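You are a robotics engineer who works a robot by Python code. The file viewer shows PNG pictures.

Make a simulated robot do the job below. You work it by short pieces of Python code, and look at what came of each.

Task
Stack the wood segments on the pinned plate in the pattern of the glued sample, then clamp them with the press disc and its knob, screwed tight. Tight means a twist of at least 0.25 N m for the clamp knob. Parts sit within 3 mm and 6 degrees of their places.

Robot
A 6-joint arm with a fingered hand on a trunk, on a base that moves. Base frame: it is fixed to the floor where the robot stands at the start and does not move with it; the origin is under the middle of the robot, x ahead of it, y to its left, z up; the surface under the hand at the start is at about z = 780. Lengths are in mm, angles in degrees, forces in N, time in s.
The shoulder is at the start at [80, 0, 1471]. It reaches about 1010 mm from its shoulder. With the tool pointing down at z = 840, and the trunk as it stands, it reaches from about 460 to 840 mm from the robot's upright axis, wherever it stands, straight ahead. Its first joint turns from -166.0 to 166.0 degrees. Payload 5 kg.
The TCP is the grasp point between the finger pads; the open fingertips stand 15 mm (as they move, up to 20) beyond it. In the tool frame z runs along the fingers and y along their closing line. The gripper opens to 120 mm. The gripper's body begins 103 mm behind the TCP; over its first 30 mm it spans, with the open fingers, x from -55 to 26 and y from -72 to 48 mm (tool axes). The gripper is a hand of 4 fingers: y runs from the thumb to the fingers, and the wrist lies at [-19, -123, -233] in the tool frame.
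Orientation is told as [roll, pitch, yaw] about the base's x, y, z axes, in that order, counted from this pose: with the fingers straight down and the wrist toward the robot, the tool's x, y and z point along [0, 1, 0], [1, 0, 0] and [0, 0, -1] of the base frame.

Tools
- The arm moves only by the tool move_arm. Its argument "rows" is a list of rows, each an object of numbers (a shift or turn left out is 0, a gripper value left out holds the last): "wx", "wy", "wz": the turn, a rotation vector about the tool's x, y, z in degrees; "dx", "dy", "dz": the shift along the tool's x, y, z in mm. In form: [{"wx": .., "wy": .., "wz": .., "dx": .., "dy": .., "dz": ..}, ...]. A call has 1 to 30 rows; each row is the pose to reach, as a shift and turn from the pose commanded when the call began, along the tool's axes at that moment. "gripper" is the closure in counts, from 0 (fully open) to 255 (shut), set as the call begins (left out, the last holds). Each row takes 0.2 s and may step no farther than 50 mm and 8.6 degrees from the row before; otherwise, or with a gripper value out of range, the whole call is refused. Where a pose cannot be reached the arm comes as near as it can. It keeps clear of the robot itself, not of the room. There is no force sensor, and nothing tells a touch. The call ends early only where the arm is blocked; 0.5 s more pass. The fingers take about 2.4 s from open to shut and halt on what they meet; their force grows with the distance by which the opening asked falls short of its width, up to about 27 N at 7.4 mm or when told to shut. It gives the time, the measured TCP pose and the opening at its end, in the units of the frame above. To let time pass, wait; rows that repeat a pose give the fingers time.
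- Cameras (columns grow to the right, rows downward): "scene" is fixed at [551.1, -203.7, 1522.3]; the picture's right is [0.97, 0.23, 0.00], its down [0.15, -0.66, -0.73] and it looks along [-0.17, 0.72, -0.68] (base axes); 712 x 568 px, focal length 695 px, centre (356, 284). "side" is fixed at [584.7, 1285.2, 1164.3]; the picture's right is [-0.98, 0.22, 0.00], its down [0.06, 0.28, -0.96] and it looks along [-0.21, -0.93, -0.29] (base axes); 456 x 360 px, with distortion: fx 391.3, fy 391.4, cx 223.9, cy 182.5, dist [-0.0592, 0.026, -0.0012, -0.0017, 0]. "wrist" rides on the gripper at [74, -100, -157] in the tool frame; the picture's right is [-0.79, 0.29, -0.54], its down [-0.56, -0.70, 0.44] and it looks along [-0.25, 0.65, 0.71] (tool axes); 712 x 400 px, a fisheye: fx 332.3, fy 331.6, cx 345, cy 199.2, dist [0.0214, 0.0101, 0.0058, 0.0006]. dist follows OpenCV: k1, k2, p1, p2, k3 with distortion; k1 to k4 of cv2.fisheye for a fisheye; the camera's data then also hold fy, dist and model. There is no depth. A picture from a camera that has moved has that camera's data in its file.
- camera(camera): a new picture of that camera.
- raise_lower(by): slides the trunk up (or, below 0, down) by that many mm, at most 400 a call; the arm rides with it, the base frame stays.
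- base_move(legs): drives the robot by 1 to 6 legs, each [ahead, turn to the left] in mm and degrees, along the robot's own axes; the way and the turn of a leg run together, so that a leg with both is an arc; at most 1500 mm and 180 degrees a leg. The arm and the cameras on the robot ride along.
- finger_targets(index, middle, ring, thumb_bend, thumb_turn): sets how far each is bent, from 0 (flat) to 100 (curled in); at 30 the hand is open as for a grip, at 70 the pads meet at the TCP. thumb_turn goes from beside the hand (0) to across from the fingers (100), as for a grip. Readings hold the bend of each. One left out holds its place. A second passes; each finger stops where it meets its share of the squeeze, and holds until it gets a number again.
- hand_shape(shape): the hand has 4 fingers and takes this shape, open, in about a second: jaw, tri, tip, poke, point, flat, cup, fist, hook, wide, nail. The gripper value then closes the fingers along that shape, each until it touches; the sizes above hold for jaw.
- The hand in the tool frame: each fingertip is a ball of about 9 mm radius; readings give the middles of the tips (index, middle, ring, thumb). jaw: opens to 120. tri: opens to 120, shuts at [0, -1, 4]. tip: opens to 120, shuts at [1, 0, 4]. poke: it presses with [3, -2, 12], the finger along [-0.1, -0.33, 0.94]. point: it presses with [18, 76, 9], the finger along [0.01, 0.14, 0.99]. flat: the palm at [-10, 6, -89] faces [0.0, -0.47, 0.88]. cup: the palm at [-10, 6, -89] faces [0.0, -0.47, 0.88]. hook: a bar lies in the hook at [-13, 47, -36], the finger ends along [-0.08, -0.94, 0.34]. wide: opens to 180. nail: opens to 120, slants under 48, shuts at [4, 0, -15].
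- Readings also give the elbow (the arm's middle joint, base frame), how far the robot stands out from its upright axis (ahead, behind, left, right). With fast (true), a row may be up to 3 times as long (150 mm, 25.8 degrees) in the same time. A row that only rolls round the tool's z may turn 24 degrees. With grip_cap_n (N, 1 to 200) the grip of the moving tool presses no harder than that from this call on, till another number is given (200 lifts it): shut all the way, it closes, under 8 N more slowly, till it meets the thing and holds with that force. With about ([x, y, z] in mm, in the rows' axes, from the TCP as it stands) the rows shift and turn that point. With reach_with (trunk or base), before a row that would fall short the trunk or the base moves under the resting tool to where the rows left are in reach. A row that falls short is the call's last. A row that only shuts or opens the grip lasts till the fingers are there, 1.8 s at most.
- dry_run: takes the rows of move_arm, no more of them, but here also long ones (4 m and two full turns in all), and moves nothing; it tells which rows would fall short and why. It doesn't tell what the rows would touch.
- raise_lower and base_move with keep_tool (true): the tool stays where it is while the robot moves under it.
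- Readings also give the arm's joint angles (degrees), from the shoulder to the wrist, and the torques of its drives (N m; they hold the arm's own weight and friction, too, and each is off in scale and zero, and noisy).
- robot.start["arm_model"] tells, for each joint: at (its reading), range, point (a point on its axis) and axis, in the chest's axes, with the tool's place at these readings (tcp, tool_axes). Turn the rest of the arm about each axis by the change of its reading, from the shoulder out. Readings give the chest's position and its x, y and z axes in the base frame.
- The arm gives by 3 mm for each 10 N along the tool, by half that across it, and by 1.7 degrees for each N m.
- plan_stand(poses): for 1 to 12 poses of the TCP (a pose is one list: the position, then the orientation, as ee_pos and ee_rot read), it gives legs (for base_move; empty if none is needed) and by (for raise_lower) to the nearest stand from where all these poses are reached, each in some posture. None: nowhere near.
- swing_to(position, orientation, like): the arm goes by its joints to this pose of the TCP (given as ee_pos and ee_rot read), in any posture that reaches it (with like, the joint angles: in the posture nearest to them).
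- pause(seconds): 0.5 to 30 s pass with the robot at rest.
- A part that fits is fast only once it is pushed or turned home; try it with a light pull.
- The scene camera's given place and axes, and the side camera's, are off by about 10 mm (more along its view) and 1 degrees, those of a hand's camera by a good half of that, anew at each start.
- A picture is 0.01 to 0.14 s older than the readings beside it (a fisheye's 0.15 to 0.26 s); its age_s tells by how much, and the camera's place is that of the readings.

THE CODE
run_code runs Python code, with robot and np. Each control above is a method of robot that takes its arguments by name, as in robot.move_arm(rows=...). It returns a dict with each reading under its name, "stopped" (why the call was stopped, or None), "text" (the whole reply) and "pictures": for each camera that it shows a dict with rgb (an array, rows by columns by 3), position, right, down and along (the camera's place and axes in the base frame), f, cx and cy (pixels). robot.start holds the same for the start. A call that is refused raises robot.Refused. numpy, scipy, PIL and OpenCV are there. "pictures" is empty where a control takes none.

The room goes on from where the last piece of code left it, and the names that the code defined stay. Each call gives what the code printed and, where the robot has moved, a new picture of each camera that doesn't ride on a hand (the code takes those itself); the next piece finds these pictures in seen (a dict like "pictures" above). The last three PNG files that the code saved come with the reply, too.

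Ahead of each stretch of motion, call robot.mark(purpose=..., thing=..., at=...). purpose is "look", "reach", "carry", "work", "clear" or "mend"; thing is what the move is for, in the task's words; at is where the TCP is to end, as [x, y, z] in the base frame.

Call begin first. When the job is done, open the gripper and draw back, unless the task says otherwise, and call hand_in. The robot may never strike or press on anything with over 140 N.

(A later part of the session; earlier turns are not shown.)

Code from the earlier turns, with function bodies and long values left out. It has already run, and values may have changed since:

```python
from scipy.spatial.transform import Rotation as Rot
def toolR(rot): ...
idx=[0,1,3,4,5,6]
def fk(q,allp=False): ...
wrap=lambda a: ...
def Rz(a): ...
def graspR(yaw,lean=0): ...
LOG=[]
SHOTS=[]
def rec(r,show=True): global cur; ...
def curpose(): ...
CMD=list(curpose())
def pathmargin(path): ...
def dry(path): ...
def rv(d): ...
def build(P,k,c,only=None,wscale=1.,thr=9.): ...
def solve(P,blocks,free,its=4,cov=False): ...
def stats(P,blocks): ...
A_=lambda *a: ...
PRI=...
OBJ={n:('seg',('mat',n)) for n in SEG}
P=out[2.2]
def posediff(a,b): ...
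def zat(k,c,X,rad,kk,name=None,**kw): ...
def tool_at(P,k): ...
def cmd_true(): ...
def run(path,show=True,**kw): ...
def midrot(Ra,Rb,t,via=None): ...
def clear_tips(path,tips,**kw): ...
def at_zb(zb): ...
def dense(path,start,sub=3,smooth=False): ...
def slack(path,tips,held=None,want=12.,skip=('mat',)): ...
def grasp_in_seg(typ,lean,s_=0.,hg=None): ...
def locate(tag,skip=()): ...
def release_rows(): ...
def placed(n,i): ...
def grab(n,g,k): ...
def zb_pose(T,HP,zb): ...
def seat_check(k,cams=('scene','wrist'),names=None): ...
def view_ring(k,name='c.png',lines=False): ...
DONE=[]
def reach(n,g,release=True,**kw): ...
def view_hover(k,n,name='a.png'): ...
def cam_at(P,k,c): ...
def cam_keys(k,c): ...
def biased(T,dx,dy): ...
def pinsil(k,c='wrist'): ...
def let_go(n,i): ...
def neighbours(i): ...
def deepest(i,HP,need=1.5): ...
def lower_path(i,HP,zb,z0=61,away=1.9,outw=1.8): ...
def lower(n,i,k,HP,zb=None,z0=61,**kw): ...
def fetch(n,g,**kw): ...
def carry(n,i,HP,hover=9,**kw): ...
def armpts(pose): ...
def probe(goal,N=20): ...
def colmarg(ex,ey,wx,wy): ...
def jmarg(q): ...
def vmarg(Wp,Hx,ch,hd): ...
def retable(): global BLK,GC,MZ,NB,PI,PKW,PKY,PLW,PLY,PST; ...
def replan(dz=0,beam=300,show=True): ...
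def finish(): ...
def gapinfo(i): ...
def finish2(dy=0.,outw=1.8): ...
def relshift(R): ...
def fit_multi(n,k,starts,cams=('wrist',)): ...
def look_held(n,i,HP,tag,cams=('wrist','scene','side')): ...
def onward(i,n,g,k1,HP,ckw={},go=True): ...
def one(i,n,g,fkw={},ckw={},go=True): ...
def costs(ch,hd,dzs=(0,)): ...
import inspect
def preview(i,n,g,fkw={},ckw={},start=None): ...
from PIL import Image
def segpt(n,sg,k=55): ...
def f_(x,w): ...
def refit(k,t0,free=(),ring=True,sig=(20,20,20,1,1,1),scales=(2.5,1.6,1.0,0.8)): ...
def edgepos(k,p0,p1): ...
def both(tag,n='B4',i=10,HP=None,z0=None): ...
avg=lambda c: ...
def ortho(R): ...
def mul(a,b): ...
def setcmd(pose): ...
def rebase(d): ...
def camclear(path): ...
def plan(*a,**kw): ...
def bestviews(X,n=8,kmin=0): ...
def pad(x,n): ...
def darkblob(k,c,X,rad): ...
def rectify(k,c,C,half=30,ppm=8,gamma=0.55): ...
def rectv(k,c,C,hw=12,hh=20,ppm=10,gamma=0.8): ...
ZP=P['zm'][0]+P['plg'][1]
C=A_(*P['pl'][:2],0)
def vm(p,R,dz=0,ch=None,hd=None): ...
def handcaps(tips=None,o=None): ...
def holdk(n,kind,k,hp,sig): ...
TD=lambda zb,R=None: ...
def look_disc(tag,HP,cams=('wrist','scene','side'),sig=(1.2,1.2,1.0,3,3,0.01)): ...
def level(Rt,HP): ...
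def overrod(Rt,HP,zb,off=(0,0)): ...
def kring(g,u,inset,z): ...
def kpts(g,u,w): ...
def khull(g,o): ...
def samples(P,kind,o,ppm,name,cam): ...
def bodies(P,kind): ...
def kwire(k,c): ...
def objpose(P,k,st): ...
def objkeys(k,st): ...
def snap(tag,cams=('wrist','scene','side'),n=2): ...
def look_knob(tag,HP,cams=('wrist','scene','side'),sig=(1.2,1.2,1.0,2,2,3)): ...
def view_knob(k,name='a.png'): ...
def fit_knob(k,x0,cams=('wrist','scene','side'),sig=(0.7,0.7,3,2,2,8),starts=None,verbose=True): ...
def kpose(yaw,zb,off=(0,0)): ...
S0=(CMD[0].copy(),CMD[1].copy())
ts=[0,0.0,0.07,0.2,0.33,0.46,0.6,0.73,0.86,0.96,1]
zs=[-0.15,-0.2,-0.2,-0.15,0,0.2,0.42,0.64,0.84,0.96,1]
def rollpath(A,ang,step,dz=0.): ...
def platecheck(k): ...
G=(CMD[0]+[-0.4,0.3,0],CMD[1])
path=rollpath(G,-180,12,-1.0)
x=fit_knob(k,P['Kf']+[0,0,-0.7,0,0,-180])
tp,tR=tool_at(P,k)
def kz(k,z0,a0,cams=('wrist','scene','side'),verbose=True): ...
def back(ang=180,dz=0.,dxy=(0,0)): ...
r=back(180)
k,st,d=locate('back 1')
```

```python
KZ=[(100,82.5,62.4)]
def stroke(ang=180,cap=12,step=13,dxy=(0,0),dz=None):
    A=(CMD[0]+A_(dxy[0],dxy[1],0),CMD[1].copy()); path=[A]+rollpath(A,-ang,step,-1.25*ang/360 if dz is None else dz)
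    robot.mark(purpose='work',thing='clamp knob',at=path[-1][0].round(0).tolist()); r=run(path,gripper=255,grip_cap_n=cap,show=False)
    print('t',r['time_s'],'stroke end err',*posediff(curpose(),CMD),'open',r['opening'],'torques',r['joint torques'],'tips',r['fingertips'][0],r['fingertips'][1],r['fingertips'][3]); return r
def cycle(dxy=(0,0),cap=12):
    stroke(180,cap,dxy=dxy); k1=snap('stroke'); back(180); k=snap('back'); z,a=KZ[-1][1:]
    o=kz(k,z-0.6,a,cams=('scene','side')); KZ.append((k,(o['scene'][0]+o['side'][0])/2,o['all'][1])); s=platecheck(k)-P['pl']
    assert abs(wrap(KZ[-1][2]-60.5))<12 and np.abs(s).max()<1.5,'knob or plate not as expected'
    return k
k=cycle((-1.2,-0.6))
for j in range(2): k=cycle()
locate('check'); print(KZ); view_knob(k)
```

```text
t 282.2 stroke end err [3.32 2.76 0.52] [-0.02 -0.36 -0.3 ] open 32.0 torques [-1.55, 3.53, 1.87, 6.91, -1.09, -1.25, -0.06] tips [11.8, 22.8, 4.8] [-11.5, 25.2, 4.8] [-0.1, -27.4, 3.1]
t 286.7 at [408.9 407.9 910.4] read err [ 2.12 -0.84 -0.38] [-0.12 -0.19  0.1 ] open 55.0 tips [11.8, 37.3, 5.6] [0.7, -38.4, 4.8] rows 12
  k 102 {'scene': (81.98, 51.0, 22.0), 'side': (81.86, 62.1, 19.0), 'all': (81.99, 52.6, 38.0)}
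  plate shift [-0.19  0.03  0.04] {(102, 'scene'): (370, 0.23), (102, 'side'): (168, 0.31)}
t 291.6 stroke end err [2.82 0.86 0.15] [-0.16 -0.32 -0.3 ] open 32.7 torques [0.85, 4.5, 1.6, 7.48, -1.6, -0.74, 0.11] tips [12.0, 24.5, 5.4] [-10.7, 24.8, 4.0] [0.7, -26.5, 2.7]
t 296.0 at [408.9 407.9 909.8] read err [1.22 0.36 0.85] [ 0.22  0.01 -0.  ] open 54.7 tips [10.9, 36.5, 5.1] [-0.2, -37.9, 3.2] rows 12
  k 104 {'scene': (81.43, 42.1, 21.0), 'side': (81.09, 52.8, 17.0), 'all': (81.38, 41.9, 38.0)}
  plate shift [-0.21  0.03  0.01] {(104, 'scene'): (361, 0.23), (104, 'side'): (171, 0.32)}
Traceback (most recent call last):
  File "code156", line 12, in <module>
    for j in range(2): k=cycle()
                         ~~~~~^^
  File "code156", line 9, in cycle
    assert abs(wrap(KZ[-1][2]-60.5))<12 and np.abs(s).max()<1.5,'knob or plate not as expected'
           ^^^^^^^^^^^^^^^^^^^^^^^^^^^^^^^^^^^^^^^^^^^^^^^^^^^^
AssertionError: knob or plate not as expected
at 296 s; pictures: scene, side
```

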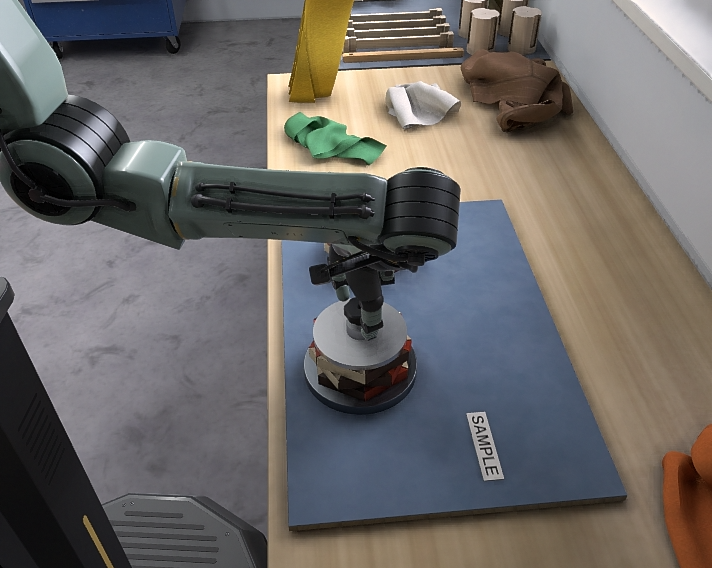

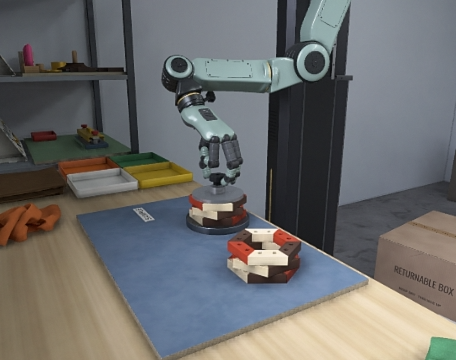

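```python
def toolfit(k):
    key='t%d'%k; P[key]=np.concatenate([np.array(SHOTS[k]['r']['ee_pos'])-(tool_at(P,k)[0]-P[key][:3]),np.zeros(3)]); PRI[key]=(0,A_(3,3,3,.25,.25,.25))
    only=[n for n,(kind,st) in SHOTS[k]['objs'].items() if n!='knob']
    for ws in (2.5,1.6,1.0,0.8):
        B=build(P,k,'wrist',only=only,wscale=ws,thr=5); sd=solve(P,B,[key],3)
    return stats(P,B),sd[key]
ims=[]
for k,z in ((98,83.1),(99,82.5),(100,82.5),(101,81.9),(102,81.9),(103,81.25),(104,81.25)):
    st,sd=toolfit(k); tp,tR=tool_at(P,k); key='K%d'%k; best=[]
    for a in (40,50,60,70):
        SHOTS[k]['objs']['knob']=('knb',('fix',key)); P[key]=A_(0,0,z,0,0,a); PRI[key]=(P[key].copy(),A_(2,2,.2,.3,.3,15))
        for ws in (2.5,1.6,1,.8):
            B=build(P,k,'wrist',only=['knob'],wscale=ws,thr=4); solve(P,B,[key],3)
        r_=np.concatenate([b['f'](P)*b['SG'] for b in B]); best.append((float(np.exp(-(r_/0.4)**2).sum()),P[key].copy()))
    P[key]=max(best,key=lambda x:x[0])[1]; kp=objpose(P,k,('fix',key))[0]
    print(k,'tool',(tp-C-[0,0,ZP]).round(1),'cmd',(SHOTS[k]['cmd'][0]-C-[0,0,ZP]).round(1),'read',(np.array(SHOTS[k]['r']['ee_pos'])-C-[0,0,ZP]).round(1),'knob',P[key][[0,1,5]].round(1),'in tool',(tR.T@(kp-tp)).round(1),st,SHOTS[k]['r']['joint torques'])
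    ims.append(pad(zat(k,'wrist',tp,65,3,gamma=0.6,grid=0,lines=kwire(k,'wrist')),390))
Image.fromarray(np.vstack([np.hstack([ims[0],ims[2],ims[4],ims[6]]),np.hstack([ims[1],ims[3],ims[5],ims[5]*0])])).save('a.png')
```

```text
98 tool [  0.2   0.2 102.5] cmd [  0.    0.  102.3] read [  0.6   0.9 102.9] knob [ 0.2  0.  61. ] in tool [ 0.1 -0.  19.5] {(98, 'wrist'): (604, 0.36)} [-0.41, 9.31, 1.81, 7.63, 1.19, -0.42, 0.33]
99 tool [  0.5  -1.4 103.1] cmd [ -0.4   0.3 101.3] read [  0.1   0.4 101.3] knob [ 0.2 -1.1 63.2] in tool [-0.2 -0.5 20.6] {(99, 'wrist'): (520, 0.36)} [-2.57, 6.65, 1.43, 8.27, -0.67, 0.3, 0.24]
100 tool [  1.3   1.  102.1] cmd [ -0.4   0.3 101.3] read [  1.2   2.3 101.1] knob [ 0.2  0.2 63.2] in tool [ 1.5 -0.2 19.6] {(100, 'wrist'): (617, 0.36)} [-1.46, 9.52, 1.58, 7.52, 1.01, -0.42, 0.37]
101 tool [  1.    0.  101.8] cmd [ -1.6  -0.3 100.7] read [  1.7   2.5 101.2] knob [ 0.3 -0.1 37.7] in tool [-0.7 -0.4 19.9] {(101, 'wrist'): (544, 0.53)} [-1.55, 3.53, 1.87, 6.91, -1.09, -1.25, -0.06]
102 tool [  0.4  -0.4 101. ] cmd [ -1.6  -0.3 100.7] read [  0.5  -1.1 100.3] knob [ 0.2  0.1 38.9] in tool [-0.   0.6 19.1] {(102, 'wrist'): (615, 0.35)} [-1.73, 9.75, 1.47, 7.23, 1.09, -0.33, 0.35]
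103 tool [ -0.2  -0.6 101.5] cmd [ -1.6  -0.3 100. ] read [  1.2   0.6 100.2] knob [ 0.3 -1.1 37.5] in tool [ 0.1  0.6 20.2] {(103, 'wrist'): (523, 0.34)} [0.85, 4.5, 1.6, 7.48, -1.6, -0.74, 0.11]
104 tool [  0.4   0.8 100.5] cmd [ -1.6  -0.3 100. ] read [ -0.4   0.1 100.9] knob [ 0.2  0.2 39.9] in tool [ 0.6 -0.5 19.3] {(104, 'wrist'): (597, 0.35)} [-1.85, 9.24, 1.5, 7.71, 1.15, -0.37, 0.37]
at 296 s; pictures: a.png
```

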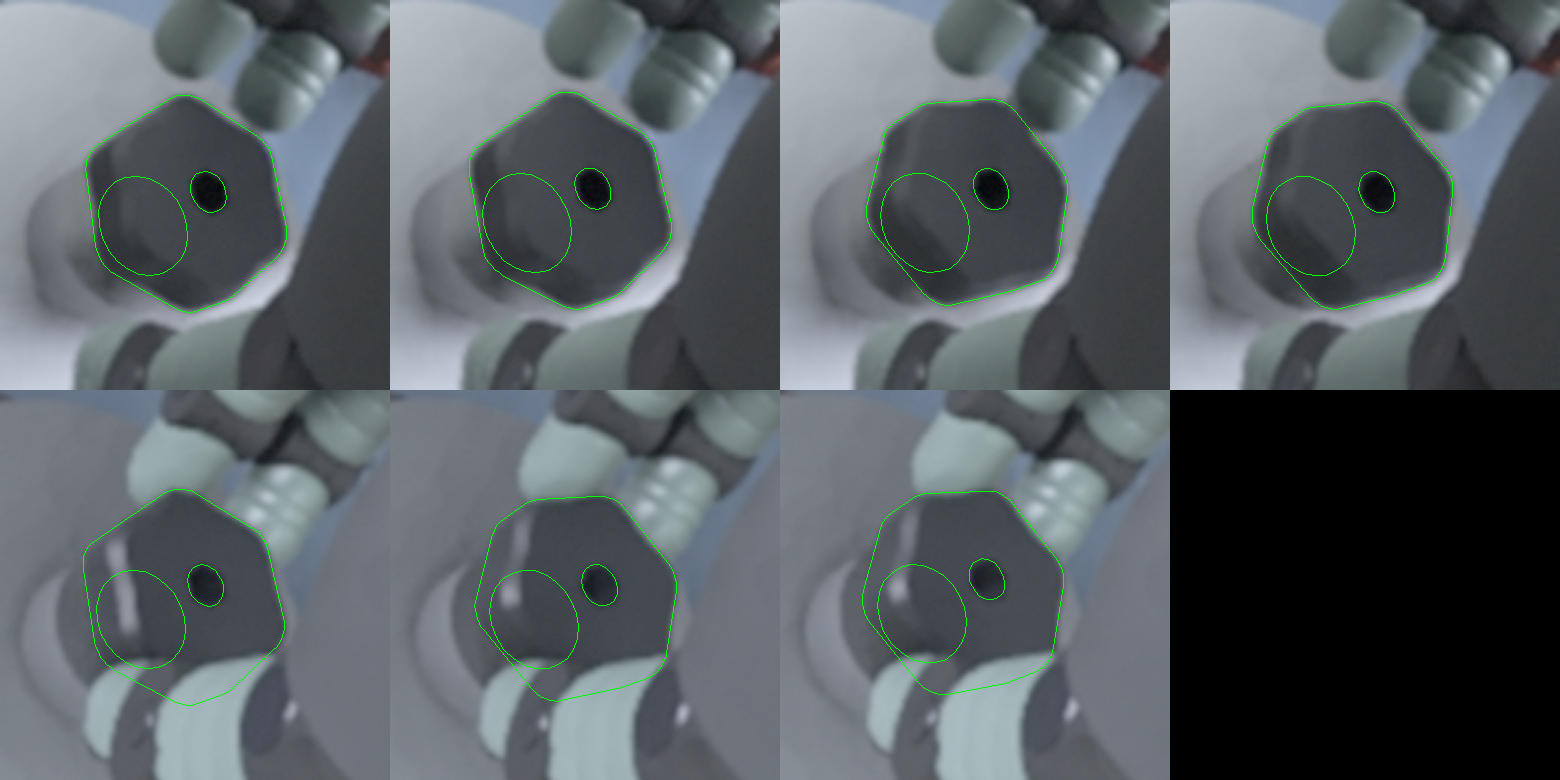

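```python
def kangle(k,z,a0s=(25,40,55,70)):
    toolfit(k); key='K%d'%k; best=[]
    for a in a0s:
        SHOTS[k]['objs']['knob']=('knb',('fix',key)); P[key]=A_(0,0,z,0,0,a); PRI[key]=(P[key].copy(),A_(2,2,.2,.3,.3,15))
        for ws in (2.5,1.6,1,.8):
            B=build(P,k,'wrist',only=['knob'],wscale=ws,thr=4); solve(P,B,[key],3)
        r_=np.concatenate([b['f'](P)*b['SG'] for b in B]); best.append((float(np.exp(-(r_/0.4)**2).sum()),P[key].copy()))
    P[key]=max(best,key=lambda x:x[0])[1]; return float(P[key][5])
def kzfix(k,z0,a):
    key='K%d'%k; sv=P[key].copy() if key in P else None; SHOTS[k]['objs']['knob']=('knb',('fix',key)); out=[]
    for c in ('scene','side'):
        P[key]=A_(0,0,z0,0,0,a); PRI[key]=(P[key].copy(),A_(.01,.01,3,.01,.01,.01)); B=[]
        for ws in (1.4,1.,.8):
            B=build(P,k,c,only=['knob'],wscale=ws,thr=4)
            if B: solve(P,B,[key],3)
        out.append(round(float(P[key][2]),2) if B else np.nan)
    if sv is not None: P[key]=sv
    return out
KZ=[]
for k,z in ((98,83.1),(100,82.5),(102,81.9),(104,81.3)):
    a=kangle(k,z); o=kzfix(k,z,a); KZ.append((k,np.mean(o),a)); print(k,round(a,1),o)
def cycle(dxy=(0,0),cap=12):
    stroke(180,cap,dxy=dxy); k1=snap('stroke'); back(180); k=snap('back'); z,a0=KZ[-1][1:]
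    a=kangle(k,z-0.6); o=kzfix(k,z-0.6,a); KZ.append((k,np.mean(o),a)); print('  knob angle %.1f'%a,'height',o); s=platecheck(k)-P['pl']
    assert abs((a-a0+30)%60-30)<12 and np.abs(s).max()<1.5 and z-np.mean(o)>0.3,'knob or plate not as expected'
    return k
k=cycle((1.0,0.3),15)
for j in range(3): k=cycle(cap=15)
view_knob(k)
```

```text
98 1.2 [83.29, 83.05]
100 3.3 [82.48, 82.54]
102 38.8 [82.06, 81.84]
104 39.7 [81.34, 81.14]
t 299.8 stroke end err [ 1.82  1.46 -0.13] [-0.21 -0.24 -0.4 ] open 31.8 torques [-1.21, 5.33, 1.53, 7.93, -0.89, -0.2, 0.14] tips [11.7, 23.3, 4.1] [-10.5, 24.0, 4.8] [0.2, -27.1, 2.9]
t 304.2 at [409.9 408.2 909.1] read err [ 2.02 -0.24 -0.53] [ 0.01 -0.22 -0.2 ] open 55.6 tips [11.2, 37.3, 4.4] [0.4, -37.8, 2.9] rows 12
  knob angle 17.4 height [80.59, 80.58]
  plate shift [-0.22 -0.01  0.08] {(106, 'scene'): (364, 0.22), (106, 'side'): (169, 0.31)}
Traceback (most recent call last):
  File "code158", line 27, in <module>
    k=cycle((1.0,0.3),15)
  File "code158", line 25, in cycle
    assert abs((a-a0+30)%60-30)<12 and np.abs(s).max()<1.5 and z-np.mean(o)>0.3,'knob or plate not as expected'
           ^^^^^^^^^^^^^^^^^^^^^^^^^^^^^^^^^^^^^^^^^^^^^^^^^^^^^^^^^^^^^^^^^^^^
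AssertionError: knob or plate not as expected
at 304 s; pictures: scene, side
```

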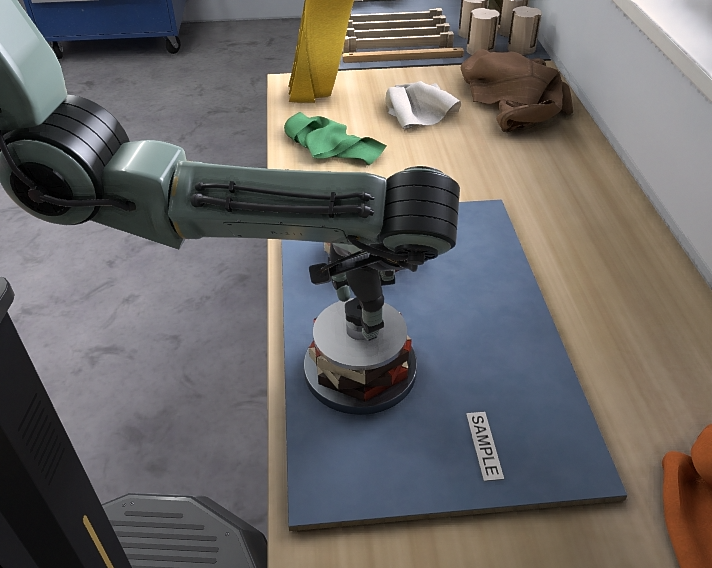

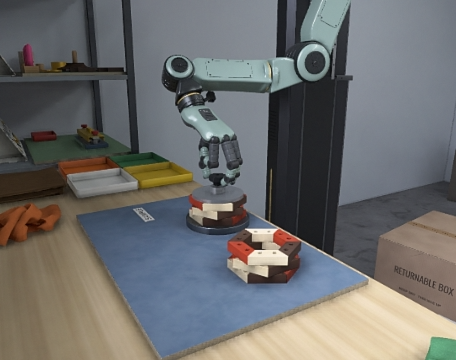

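```python
def cycle(dxy=(0,0),cap=12):
    stroke(180,cap,dxy=dxy); k1=snap('stroke'); a1=kangle(k1,KZ[-1][1]-0.6); back(180); k=snap('back'); z,a0=KZ[-1][1:]
    a=kangle(k,z-0.6); o=kzfix(k,z-0.6,a); KZ.append((k,np.mean(o),a)); print('  knob angle at the end of the stroke %.1f, now %.1f'%(a1%60,a%60),'height',o); s=platecheck(k)-P['pl']
    assert np.abs(s).max()<1.5 and z-np.mean(o)>0.35,'knob or plate not as expected'
    return k
print(kangle(105,80.6))
for j in range(3): k=cycle(cap=12)
view_knob(k)
```

```text
22.097400978096214
t 309.1 stroke end err [ 1.92 -0.04 -0.2 ] [ 0.01 -0.22 -0.1 ] open 32.8 torques [-0.65, 5.54, 1.46, 7.29, -0.89, -0.42, 0.12] tips [11.1, 23.1, 3.6] [-11.9, 24.0, 4.6] [0.0, -27.1, 2.7]
t 313.6 at [409.9 408.2 908.5] read err [ 1.62 -0.44 -0.3 ] [-0.04 -0.14  0.1 ] open 55.3 tips [11.5, 36.8, 4.8] [0.4, -37.7, 2.6] rows 12
  knob angle at the end of the stroke 19.8, now 18.1 height [80.07, 80.11]
  plate shift [-0.23 -0.01  0.12] {(108, 'scene'): (360, 0.24), (108, 'side'): (169, 0.31)}
t 318.1 stroke end err [1.52 1.16 1.02] [-0.12 -0.19 -0.1 ] open 31.3 torques [-1.21, 6.42, 1.22, 7.75, -1.25, 0.22, 0.39] tips [12.8, 24.2, 4.4] [-10.6, 23.8, 4.9] [-1.5, -26.7, 2.4]
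t 322.7 at [409.9 408.2 907.9] read err [1.42 0.96 1.52] [-0.04 -0.14  0.1 ] open 55.0 tips [12.6, 35.4, 5.0] [0.9, -38.4, 3.7] rows 12
  knob angle at the end of the stroke 23.3, now 20.3 height [79.36, 79.55]
  plate shift [-0.23 -0.02  0.11] {(110, 'scene'): (360, 0.25), (110, 'side'): (170, 0.29)}
t 327.5 stroke end err [1.22 1.36 1.25] [-0.07 -0.27 -0.1 ] open 32.1 torques [-1.14, 6.58, 1.59, 8.3, -1.47, 0.24, 0.34] tips [10.7, 24.5, 4.2] [-11.3, 24.1, 5.3] [0.2, -26.9, 3.2]
t 332.1 at [409.9 408.2 907.3] read err [ 0.42 -0.14 -1.05] [ 0.32 -0.16  0.2 ] open 54.9 tips [11.8, 37.4, 5.2] [-0.2, -38.4, 3.8] rows 12
  knob angle at the end of the stroke 19.8, now 20.5 height [78.72, 78.85]
  plate shift [-0.18 -0.04  0.03] {(112, 'scene'): (364, 0.23), (112, 'side'): (169, 0.26)}
at 332 s; pictures: scene, side, a.png
```

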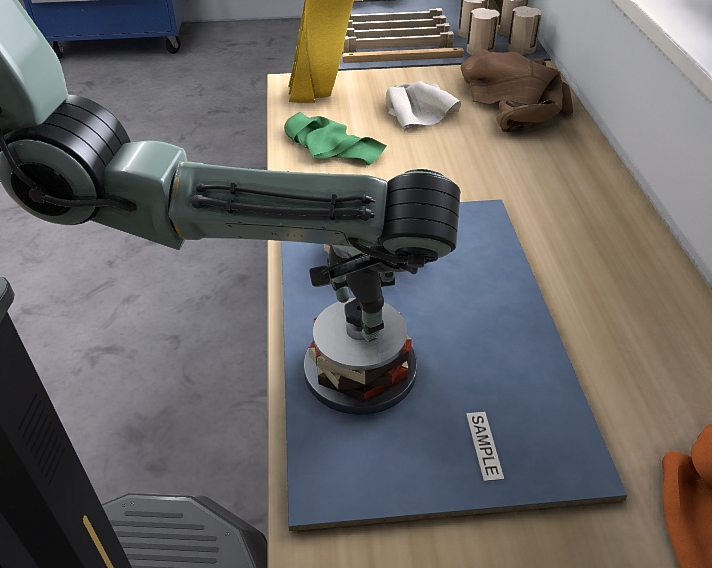

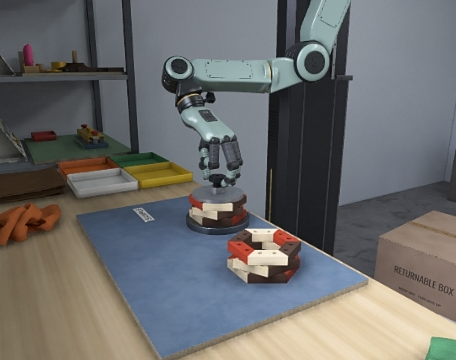

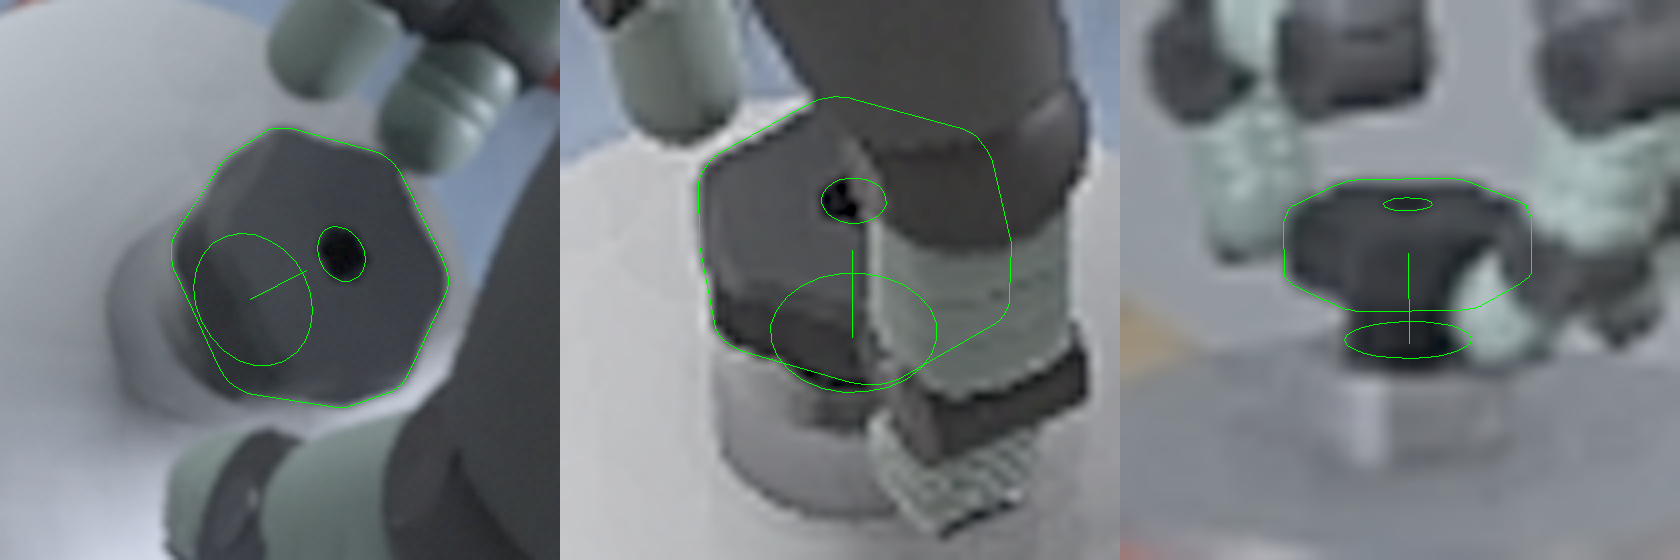

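```python
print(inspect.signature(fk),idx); o=fk(np.array(cur['joint angles'])[idx],True); print(len(o),[np.shape(x) for x in o]); print(robot.start['arm_model'])
print(len(LOG))
```

```text
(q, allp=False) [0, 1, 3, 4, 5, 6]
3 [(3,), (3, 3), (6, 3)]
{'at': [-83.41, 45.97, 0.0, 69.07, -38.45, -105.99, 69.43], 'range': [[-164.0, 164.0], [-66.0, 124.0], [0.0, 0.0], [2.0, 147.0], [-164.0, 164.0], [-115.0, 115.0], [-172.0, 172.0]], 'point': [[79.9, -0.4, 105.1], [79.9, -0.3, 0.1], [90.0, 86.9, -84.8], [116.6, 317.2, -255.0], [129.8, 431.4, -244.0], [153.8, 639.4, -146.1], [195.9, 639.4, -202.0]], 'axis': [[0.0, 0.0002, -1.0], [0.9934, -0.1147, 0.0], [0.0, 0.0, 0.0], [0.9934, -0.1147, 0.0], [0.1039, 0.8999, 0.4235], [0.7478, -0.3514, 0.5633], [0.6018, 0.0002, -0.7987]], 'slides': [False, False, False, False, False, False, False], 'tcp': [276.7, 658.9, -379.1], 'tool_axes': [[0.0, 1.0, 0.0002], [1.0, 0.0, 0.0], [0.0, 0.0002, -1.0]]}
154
at 332 s; pictures: none, as the robot has not moved
```

```python
AM=robot.start['arm_model']; JI=[0,1,3,4,5,6]
def chainq(r):
    q=np.array(r['joint angles']); R=np.eye(3); t=np.zeros(3); out=[]
    for j in JI:
        a=np.array(AM['axis'][j]); a/=np.linalg.norm(a); p=np.array(AM['point'][j]); aw=R@a; pw=R@p+t
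        Rj=rv(aw*(q[j]-AM['at'][j])); R=Rj@R; t=Rj@(t-pw)+pw; out.append((aw,pw,R.copy(),t.copy()))
    return out,R@np.array(AM['tcp'])+t
def gravfeat(r,j):
    ch,_=chainq(r); a,p=ch[j][:2]; g=np.cross([0,0,-1.],a); f=[]   # torque = g . (c-p)
    for l in range(j,6):
        Rl=ch[l][2]; f+=list(g@Rl)
    return np.array(f+[1.])
def jac(r,tool_pt=(0,0,3.5)):
    ch,tcp=chainq(r); X=tcp-[0,0,3.5]; return np.array([np.r_[np.cross(a,(X-p)/1000.),a] for a,p,_,_ in ch])
rows_=[]; prevq=None; sgn=np.zeros(6); prevcmd=None
for n_,r in enumerate(LOG):
    if 'joint torques' not in r: continue
    q=np.array(r['joint angles'])[JI]
    if prevq is not None: dq=q-prevq; sgn=np.where(np.abs(dq)>0.6,np.sign(dq),sgn)
    prevq=q; t=r['time_s']
    loaded=(246<t<255) or (264.5<t<266.5) or (t>269 and r['opening']<45)
    rows_.append((r,sgn.copy(),loaded))
TM=[]
for j in range(6):
    fr=[x for x in rows_ if not x[2] and x[0]['opening']>15]; X=np.array([np.r_[gravfeat(x[0],j),x[1][j]] for x in fr]); y=np.array([x[0]['joint torques'][JI[j]] for x in fr]); w=np.ones(len(y))
    for it in range(5):
        c=np.linalg.solve(X.T@(X*w[:,None])+1e-4*np.eye(X.shape[1]),X.T@(w*y)); e=y-X@c; s=1.48*np.median(np.abs(e)); w=1/(1+(e/(2.5*s))**2)
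    TM.append((c,s)); print('J',JI[j]+1,'n',len(y),'sd %.3f'%s,'friction %.3f'%c[-1],'offset %.2f'%c[-2])
def wrench(r,sg):
    e=np.array([r['joint torques'][JI[j]]-np.r_[gravfeat(r,j),sg[j]]@TM[j][0] for j in range(6)]); J=jac(r); S=np.array([t[1] for t in TM])
    H=J.T@(J/S[:,None]**2)+np.diag(1/A_(6,6,6,.15,.15,2)**2); Cv=np.linalg.inv(H); return Cv@J.T@(e/S**2),np.sqrt(np.diag(Cv)),e
for r,sg,l in rows_:
    if r['time_s']>246: w,sd,e=wrench(r,sg); print(r['time_s'],l,'F',w[:3].round(1),'M',w[3:].round(2),'e',e.round(2))
print(sd)
```

```text
J 1 n 138 sd 0.440 friction -0.102 offset -1.07
J 2 n 138 sd 0.328 friction -0.080 offset -4.87
J 4 n 138 sd 0.315 friction 0.040 offset -2.72
J 5 n 138 sd 0.071 friction 0.017 offset 0.08
J 6 n 138 sd 0.067 friction -0.001 offset -0.05
J 7 n 138 sd 0.066 friction -0.014 offset 0.26
246.6 True F [-0.1 -0.1  0.2] M [ 0.12 -0.    0.05] e [ 0.21  0.37 -0.32  0.03 -0.1  -0.  ]
247.7 True F [ 0.3 -0.1  2.6] M [ 0.07 -0.01  0.06] e [-0.08  1.97  1.07  0.24  0.29  0.03]
250.3 True F [0.4 0.3 2.7] M [ 0.06  0.12 -0.03] e [-0.92  1.07  1.08  0.22  0.1   0.06]
250.8 True F [ 0.5 -0.4  1.5] M [0.02 0.   0.02] e [-0.22  0.83  0.58  0.25  0.2   0.03]
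252.2 True F [-0.6 -0.3  3.1] M [ 0.08  0.1  -0.08] e [-0.29  1.69  1.27 -0.01  0.32  0.07]
253.8 True F [ 0.7 -0.2  1.4] M [-0.09 -0.03 -0.08] e [-0.    0.49  0.8   0.33  0.31  0.08]
255.8 False F [ 0.1 -0.1  0. ] M [ 0.06 -0.01 -0.02] e [-0.    0.16 -0.14  0.01 -0.05  0.05]
258.2 False F [ 0.8 -0.3 -0.7] M [-0.1   0.06 -0.11] e [-0.57 -0.54  0.29  0.06  0.13  0.04]
259.7 False F [ 0.2 -0.3 -0.2] M [ 0.   -0.02  0.  ] e [-0.06  0.09 -0.05  0.06  0.05  0.01]
261.6 False F [-0.4  1.3  1.5] M [-0.02  0.06 -0.07] e [ 0.05 -0.    0.51 -0.04 -0.15  0.05]
263.3 False F [-0.9  0.6  1.4] M [ 0.05 -0.04 -0.06] e [ 0.61  0.37  0.27 -0.01 -0.05  0.09]
263.8 False F [-0.3 -0.1  0. ] M [ 0.06 -0.09 -0.  ] e [ 0.58  0.23 -0.26  0.03 -0.02  0.05]
265.3 True F [ 1.4  1.5 -4.8] M [0.26 0.04 0.2 ] e [-1.31 -2.55 -2.91 -0.31 -1.08  0.04]
265.8 True F [ 2.5  0.2 -5.3] M [ 0.14 -0.01  0.08] e [-1.18 -2.24 -2.66 -0.04 -0.64  0.07]
268.3 False F [-0.2  0.4  0.3] M [-0.05 -0.11 -0.04] e [ 0.56 -0.19  0.07  0.11 -0.06 -0.01]
270.2 True F [-1.1 -0.9  0. ] M [-0.03 -0.11  0.04] e [ 0.94  0.64  0.23 -0.11  0.21 -0.13]
273.9 True F [2.8 1.2 0.6] M [-0.06  0.03  0.07] e [-1.6   0.21  0.28  0.59  0.09 -0.07]
278.4 False F [-0.   0.1  0.1] M [0.03 0.06 0.02] e [-0.28  0.02 -0.04 -0.06 -0.06  0.03]
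282.2 True F [-0.5  5.9  1.6] M [0.03 0.08 0.1 ] e [-0.58 -2.91 -1.07  0.17 -1.46 -0.37]
286.7 False F [ 0.5 -0.4 -0.3] M [0.08 0.06 0.05] e [-0.55  0.25 -0.33  0.02  0.03  0.01]
291.6 True F [-3.   2.5  0.8] M [ 0.11 -0.11  0.03] e [ 1.82 -1.91 -0.5  -0.34 -0.95 -0.2 ]
296.0 False F [ 0.8  0.2 -0.1] M [-0.01  0.08 -0.01] e [-0.67 -0.26  0.16  0.07 -0.01  0.03]
299.8 True F [0.6 2.4 0.5] M [-0.01 -0.07  0.1 ] e [-0.24 -1.1  -0.04  0.37 -0.4  -0.17]
304.2 False F [ 0.2 -0.1  0.7] M [ 0.07 -0.03 -0.06] e [ 0.06  0.46 -0.24  0.15 -0.05  0.09]
309.1 True F [0.3 2.1 0.2] M [ 0.17 -0.04 -0.03] e [ 0.32 -0.87 -0.69  0.37 -0.63 -0.19]
313.6 False F [-0.1 -0.1  0.3] M [0.01 0.08 0.03] e [-0.29  0.2   0.2  -0.08 -0.02  0.01]
318.1 True F [ 0.2 -0.2 -0.5] M [-0.02  0.05 -0.09] e [-0.24 -0.02 -0.23  0.01  0.01  0.08]
322.7 False F [ 0.1 -0.4 -0.6] M [0.13 0.03 0.02] e [-0.23  0.32 -0.76 -0.07  0.01  0.05]
327.5 True F [-0.3  0.   0.8] M [-0.06  0.03  0.02] e [-0.17  0.15  0.33 -0.21  0.04  0.03]
332.1 False F [ 0.1 -0.3 -0. ] M [ 0.09 -0.01  0.04] e [-0.06  0.38 -0.47  0.02 -0.02  0.01]
[0.58 0.55 0.61 0.14 0.13 0.1 ]
at 332 s; pictures: none, as the robot has not moved
```

```python
SGCW=np.array([-1,-1,1,-1,0,1.])
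def twist(r=None,show=True):
    r=r or cur; w,sd,e=wrench(r,SGCW*0); lag=Rot.from_matrix(toolR(r['ee_rot'])@CMD[1].T).as_rotvec(degrees=True)[2]
    if show: print('  t',r['time_s'],'twist %.2f'%-w[5],'F',w[:3].round(1),'M',w[3:5].round(2),'arm lag %.2f'%lag,'open',r['opening'])
    return -w[5]
def yawof(R): return float(np.degrees(np.arctan2(R[1,1],R[0,1])))
def state(z=78.3):
    k=snap('twist'); a=kangle(k,z); tR=tool_at(P,k)[1]; s=platecheck(k)-P['pl']; print('  hand yaw %.1f knob %.1f knob-hand %.1f'%(yawof(tR),a%60,(a-yawof(tR))%60)); return k,a,s
def turn(ang,step=8,**kw):
    path=rollpath((CMD[0].copy(),CMD[1].copy()),-ang,step,-1.25*ang/360); robot.mark(purpose='work',thing='clamp knob',at=path[-1][0].round(0).tolist()); return run(path,show=False,**kw)
stroke(130,12); T_=twist(); k,a,s=state(78.4)
if T_<0.15:
    turn(35,11); T_=twist(); k,a,s=state()
if T_<0.15:
    turn(35,11); T_=twist(); k,a,s=state()
view_knob(k)
```

```text
t 336.0 stroke end err [ 2.42  0.16 -0.1 ] [-0.16 -0.38  0.1 ] open 30.3 torques [-1.31, 3.16, 1.69, 10.14, -0.59, 0.71, 0.2] tips [11.0, 24.0, 5.1] [-10.8, 22.8, 5.2] [-0.3, -27.6, 3.7]
  t 336.0 twist -0.05 F [0.2 3.5 4.6] M [0.11 0.01] arm lag 0.10 open 30.3
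  plate shift [-0.22 -0.04  0.08] {(113, 'scene'): (359, 0.24), (113, 'side'): (170, 0.3)}
  hand yaw -9.5 knob 9.7 knob-hand 19.2
  t 337.7 twist -0.14 F [-0.1  3.7  3. ] M [-0.05 -0.06] arm lag 0.00 open 30.3
  plate shift [-0.21 -0.09  0.13] {(114, 'scene'): (361, 0.24), (114, 'side'): (170, 0.28)}
  hand yaw -44.7 knob 34.2 knob-hand 19.0
  t 339.4 twist 0.02 F [ 0.8  0.7 -0.6] M [-0.01 -0.07] arm lag -0.00 open 29.8
  plate shift [-0.22 -0.08  0.07] {(115, 'scene'): (363, 0.25), (115, 'side'): (171, 0.27)}
  hand yaw -79.5 knob 59.2 knob-hand 18.7
at 340 s; pictures: scene, side, a.png
```

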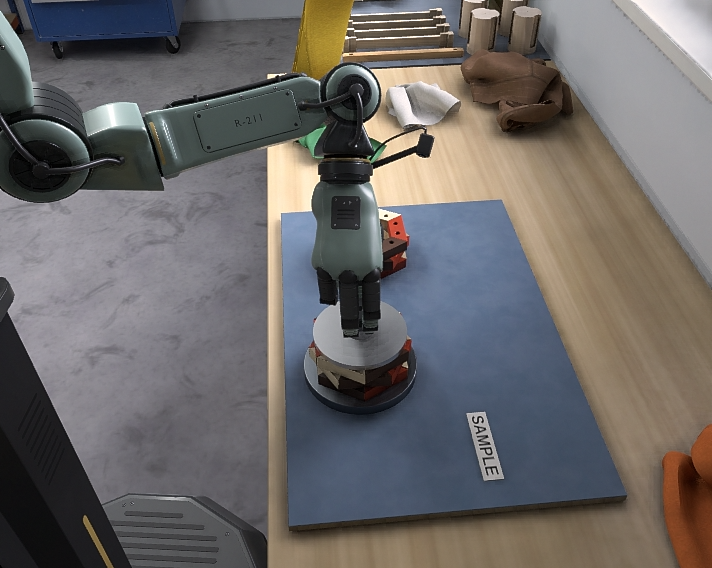

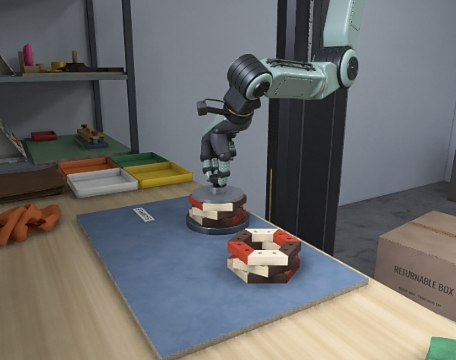

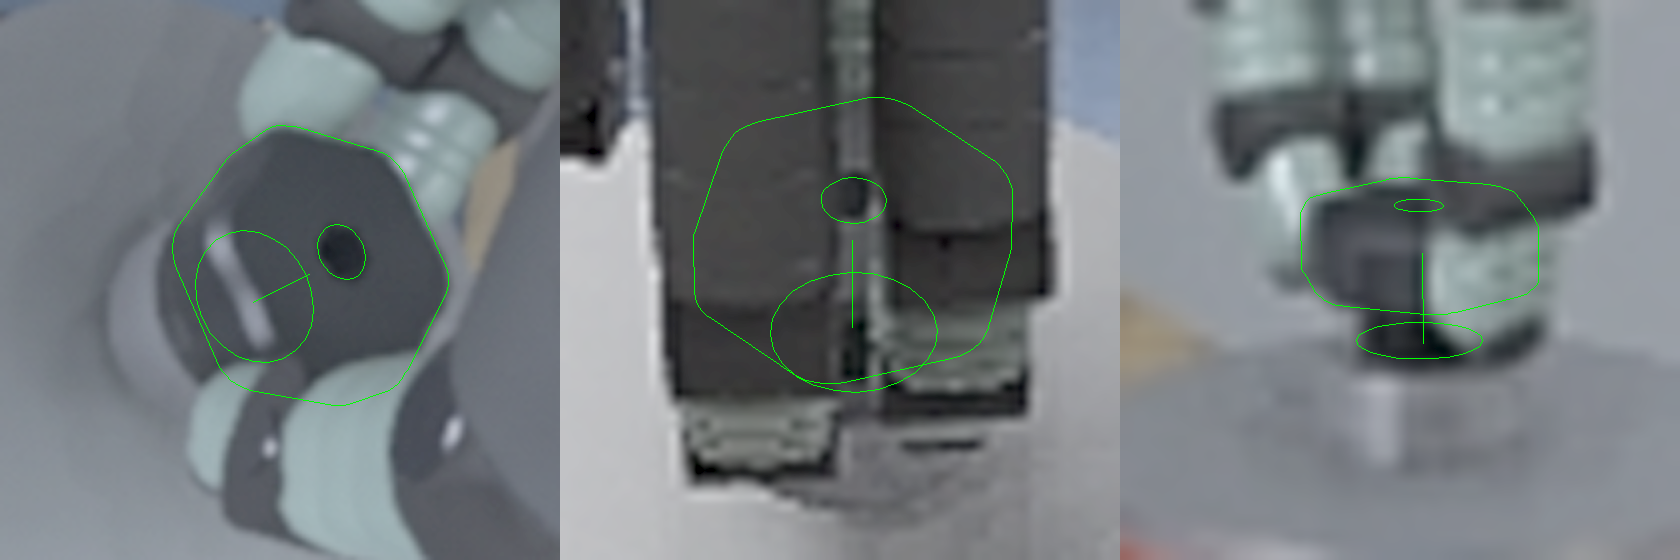

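```python
back(180); k=snap('back'); a=kangle(k,78.1); print(a%60,kzfix(k,78.1,a),yawof(CMD[1]))
stroke(40,12,11); T_=twist(); k,a,s=state(78); rel0=(a-yawof(tool_at(P,k)[1]))%60
while T_<0.17 and yawof(CMD[1])>-45:
    turn(35,11); T_=twist(); k,a,s=state(77.9)
    if abs(((a-yawof(tool_at(P,k)[1]))-rel0+30)%60-30)>4 or abs(s[2])>0.8: break
view_knob(k)
```

```text
t 344.0 at [409.9 408.2 906.6] read err [ 1.52  0.36 -0.26] [ 0.05 -0.29  0.3 ] open 54.2 tips [11.2, 35.7, 5.3] [-0.1, -37.7, 2.8] rows 12
0.8356805215223417 [78.13, 78.65] 100.40000000000002
t 346.3 stroke end err [ 2.42  0.66 -1.12] [0.1  0.17 0.1 ] open 32.5 torques [-0.48, 5.17, 1.33, 8.99, 1.26, 0.75, 0.29] tips [12.0, 23.6, 4.6] [-11.0, 22.9, 4.8] [-0.2, -28.5, 2.2]
  t 346.3 twist 0.03 F [-0.2  0.1  0.4] M [-0.12 -0.07] arm lag 0.10 open 32.5
  plate shift [-0.22 -0.08  0.09] {(117, 'scene'): (357, 0.24), (117, 'side'): (170, 0.29)}
  hand yaw 60.5 knob 18.4 knob-hand 17.9
  t 348.1 twist -0.04 F [-2.5  1.9  2.8] M [-0.02 -0.12] arm lag 0.20 open 32.5
  plate shift [-0.25 -0.08  0.17] {(118, 'scene'): (357, 0.26), (118, 'side'): (171, 0.29)}
  hand yaw 25.6 knob 46.6 knob-hand 21.0
  t 349.8 twist 0.13 F [-3.4  1.3  3.3] M [ 0.1  -0.08] arm lag 0.10 open 30.2
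  plate shift [-0.17 -0.04  0.03] {(119, 'scene'): (353, 0.25), (119, 'side'): (170, 0.28)}
  hand yaw -9.1 knob 16.9 knob-hand 26.1
at 350 s; pictures: scene, side, a.png
```

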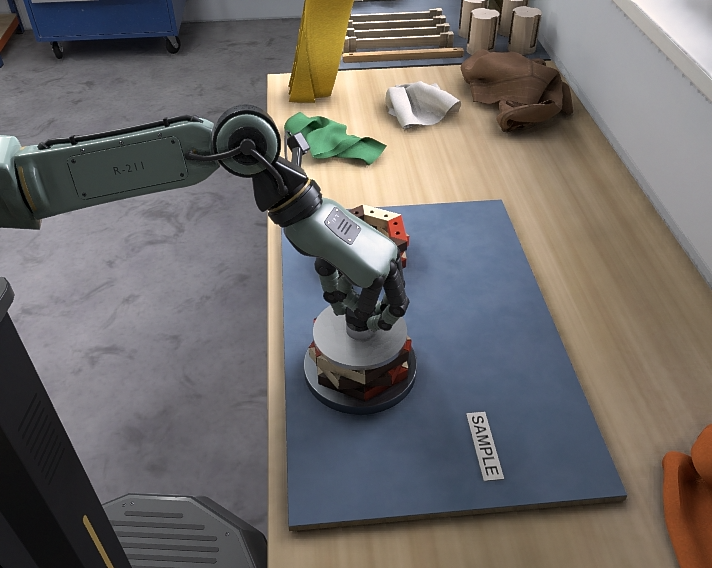

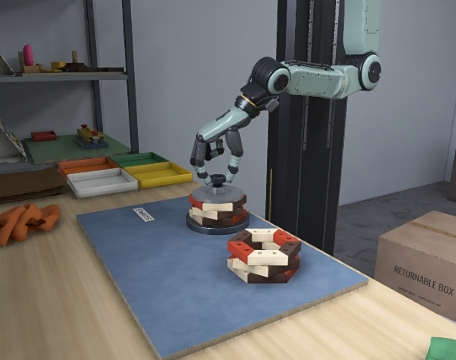

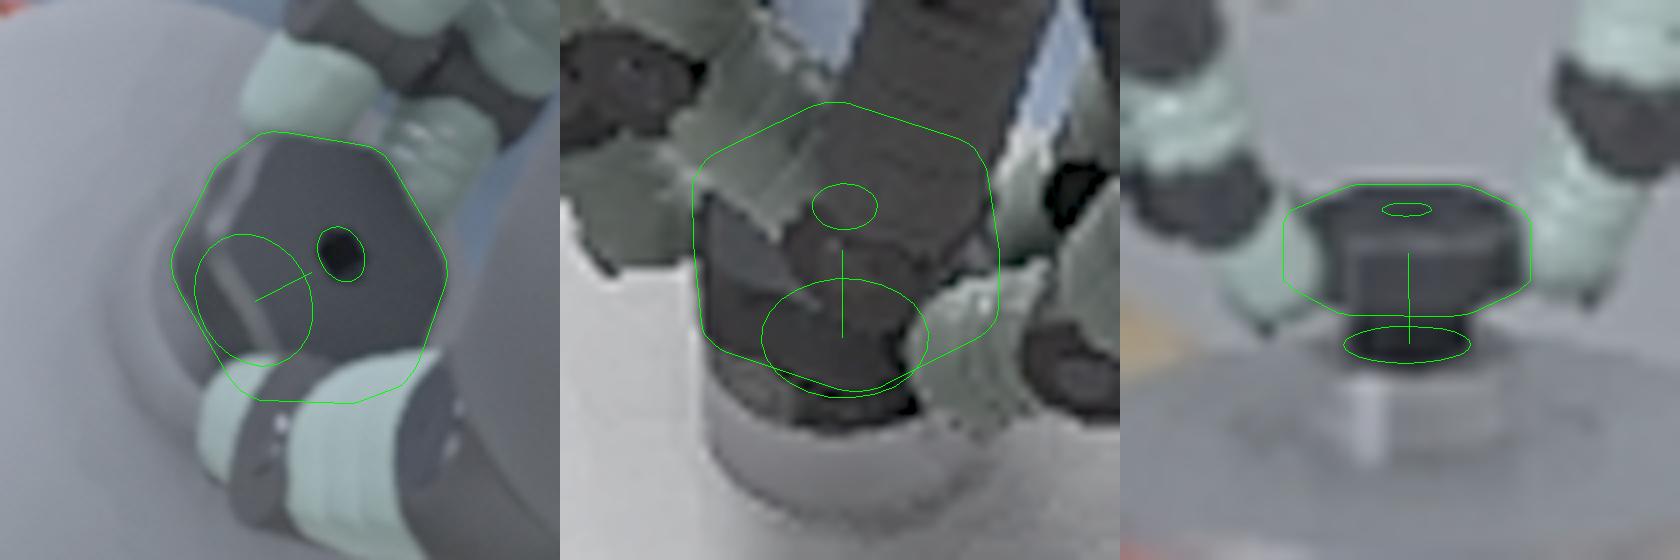

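```python
def readtwist(n=2):
    v=[twist()]
    for j in range(n): rec(robot.pause(seconds=0.5),False); v.append(twist())
    print('  mean twist %.2f'%np.mean(v),cur['fingertips']); return np.mean(v)
A=(CMD[0]+[0.8,0,0],CMD[1].copy()); path=[A]+rollpath(A,-25,7,-0.1)
robot.mark(purpose='work',thing='clamp knob',at=path[-1][0].round(0).tolist())
run(path,gripper=255,grip_cap_n=24,show=False); T_=readtwist(1); k,a,s=state(77.8); view_knob(k)
```

```text
t 351.6 twist 0.34 F [-3.3  0.9  2.1] M [-0.05  0.  ] arm lag 0.40 open 26.2
  t 352.1 twist 0.18 F [-2.8  0.8  1.7] M [-0.06 -0.2 ] arm lag 0.60 open 26.2
  mean twist 0.26 [[11.8, 20.9, 5.4], [-10.8, 21.7, 4.0], [-33.4, -6.6, -78.1], [-1.0, -26.8, 2.3]]
  plate shift [-0.2  -0.1   0.03] {(120, 'scene'): (365, 0.26), (120, 'side'): (170, 0.28)}
  hand yaw -34.1 knob 53.5 knob-hand 27.6
at 352 s; pictures: scene, side, a.png
```

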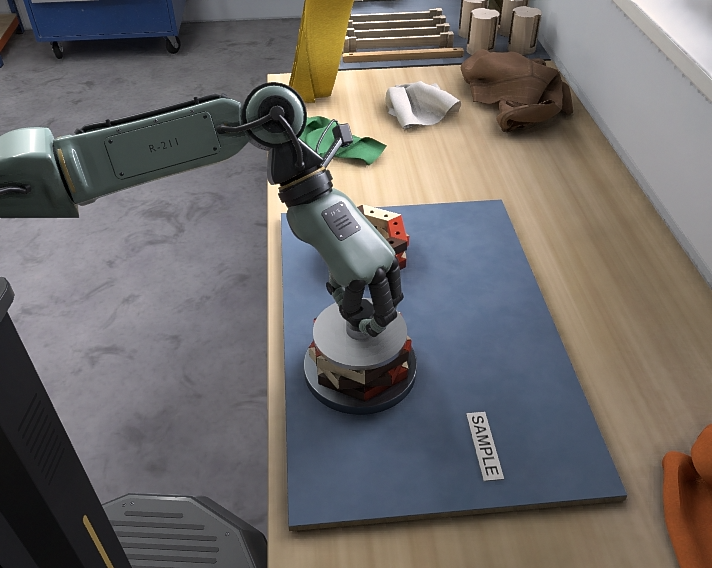

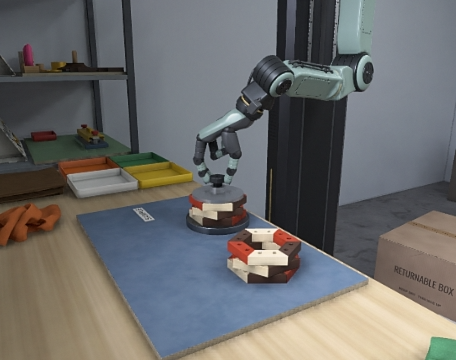

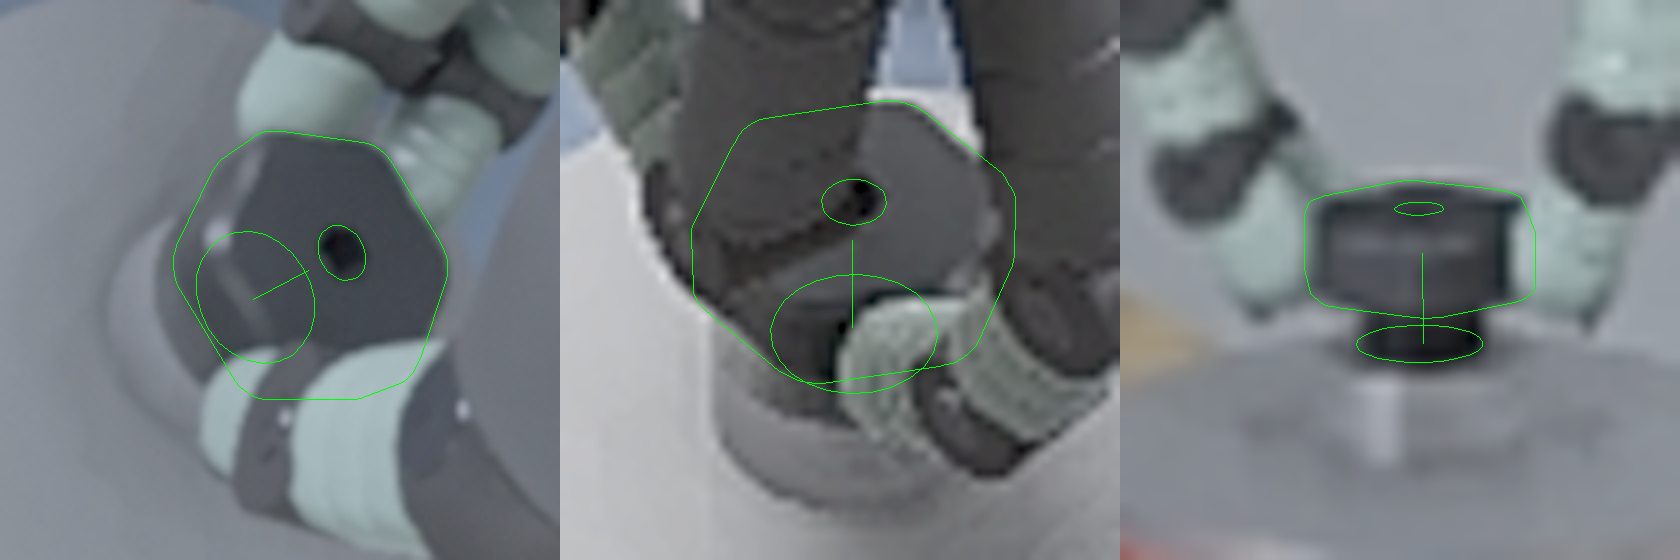

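```python
turn(40,8); T_=readtwist(2); k,a,s=state(77.7); view_knob(k)
```

```text
t 353.6 twist 0.80 F [ 0.5 -0.8 -0.1] M [0.06 0.01] arm lag 0.60 open 25.8
  t 354.1 twist 0.69 F [ 0.2 -1.2  0.1] M [-0.09  0.04] arm lag 0.80 open 25.7
  t 354.6 twist 0.75 F [ 0.7 -1.4  1.3] M [-0.1   0.02] arm lag 0.80 open 25.8
  mean twist 0.75 [[11.8, 20.9, 5.4], [-10.2, 21.7, 5.3], [-33.4, -6.6, -78.1], [-2.6, -25.6, 3.0]]
  plate shift [-0.21 -0.14 -0.02] {(121, 'scene'): (367, 0.27), (121, 'side'): (169, 0.3)}
  hand yaw -73.8 knob 17.3 knob-hand 31.1
at 355 s; pictures: scene, side, a.png
```

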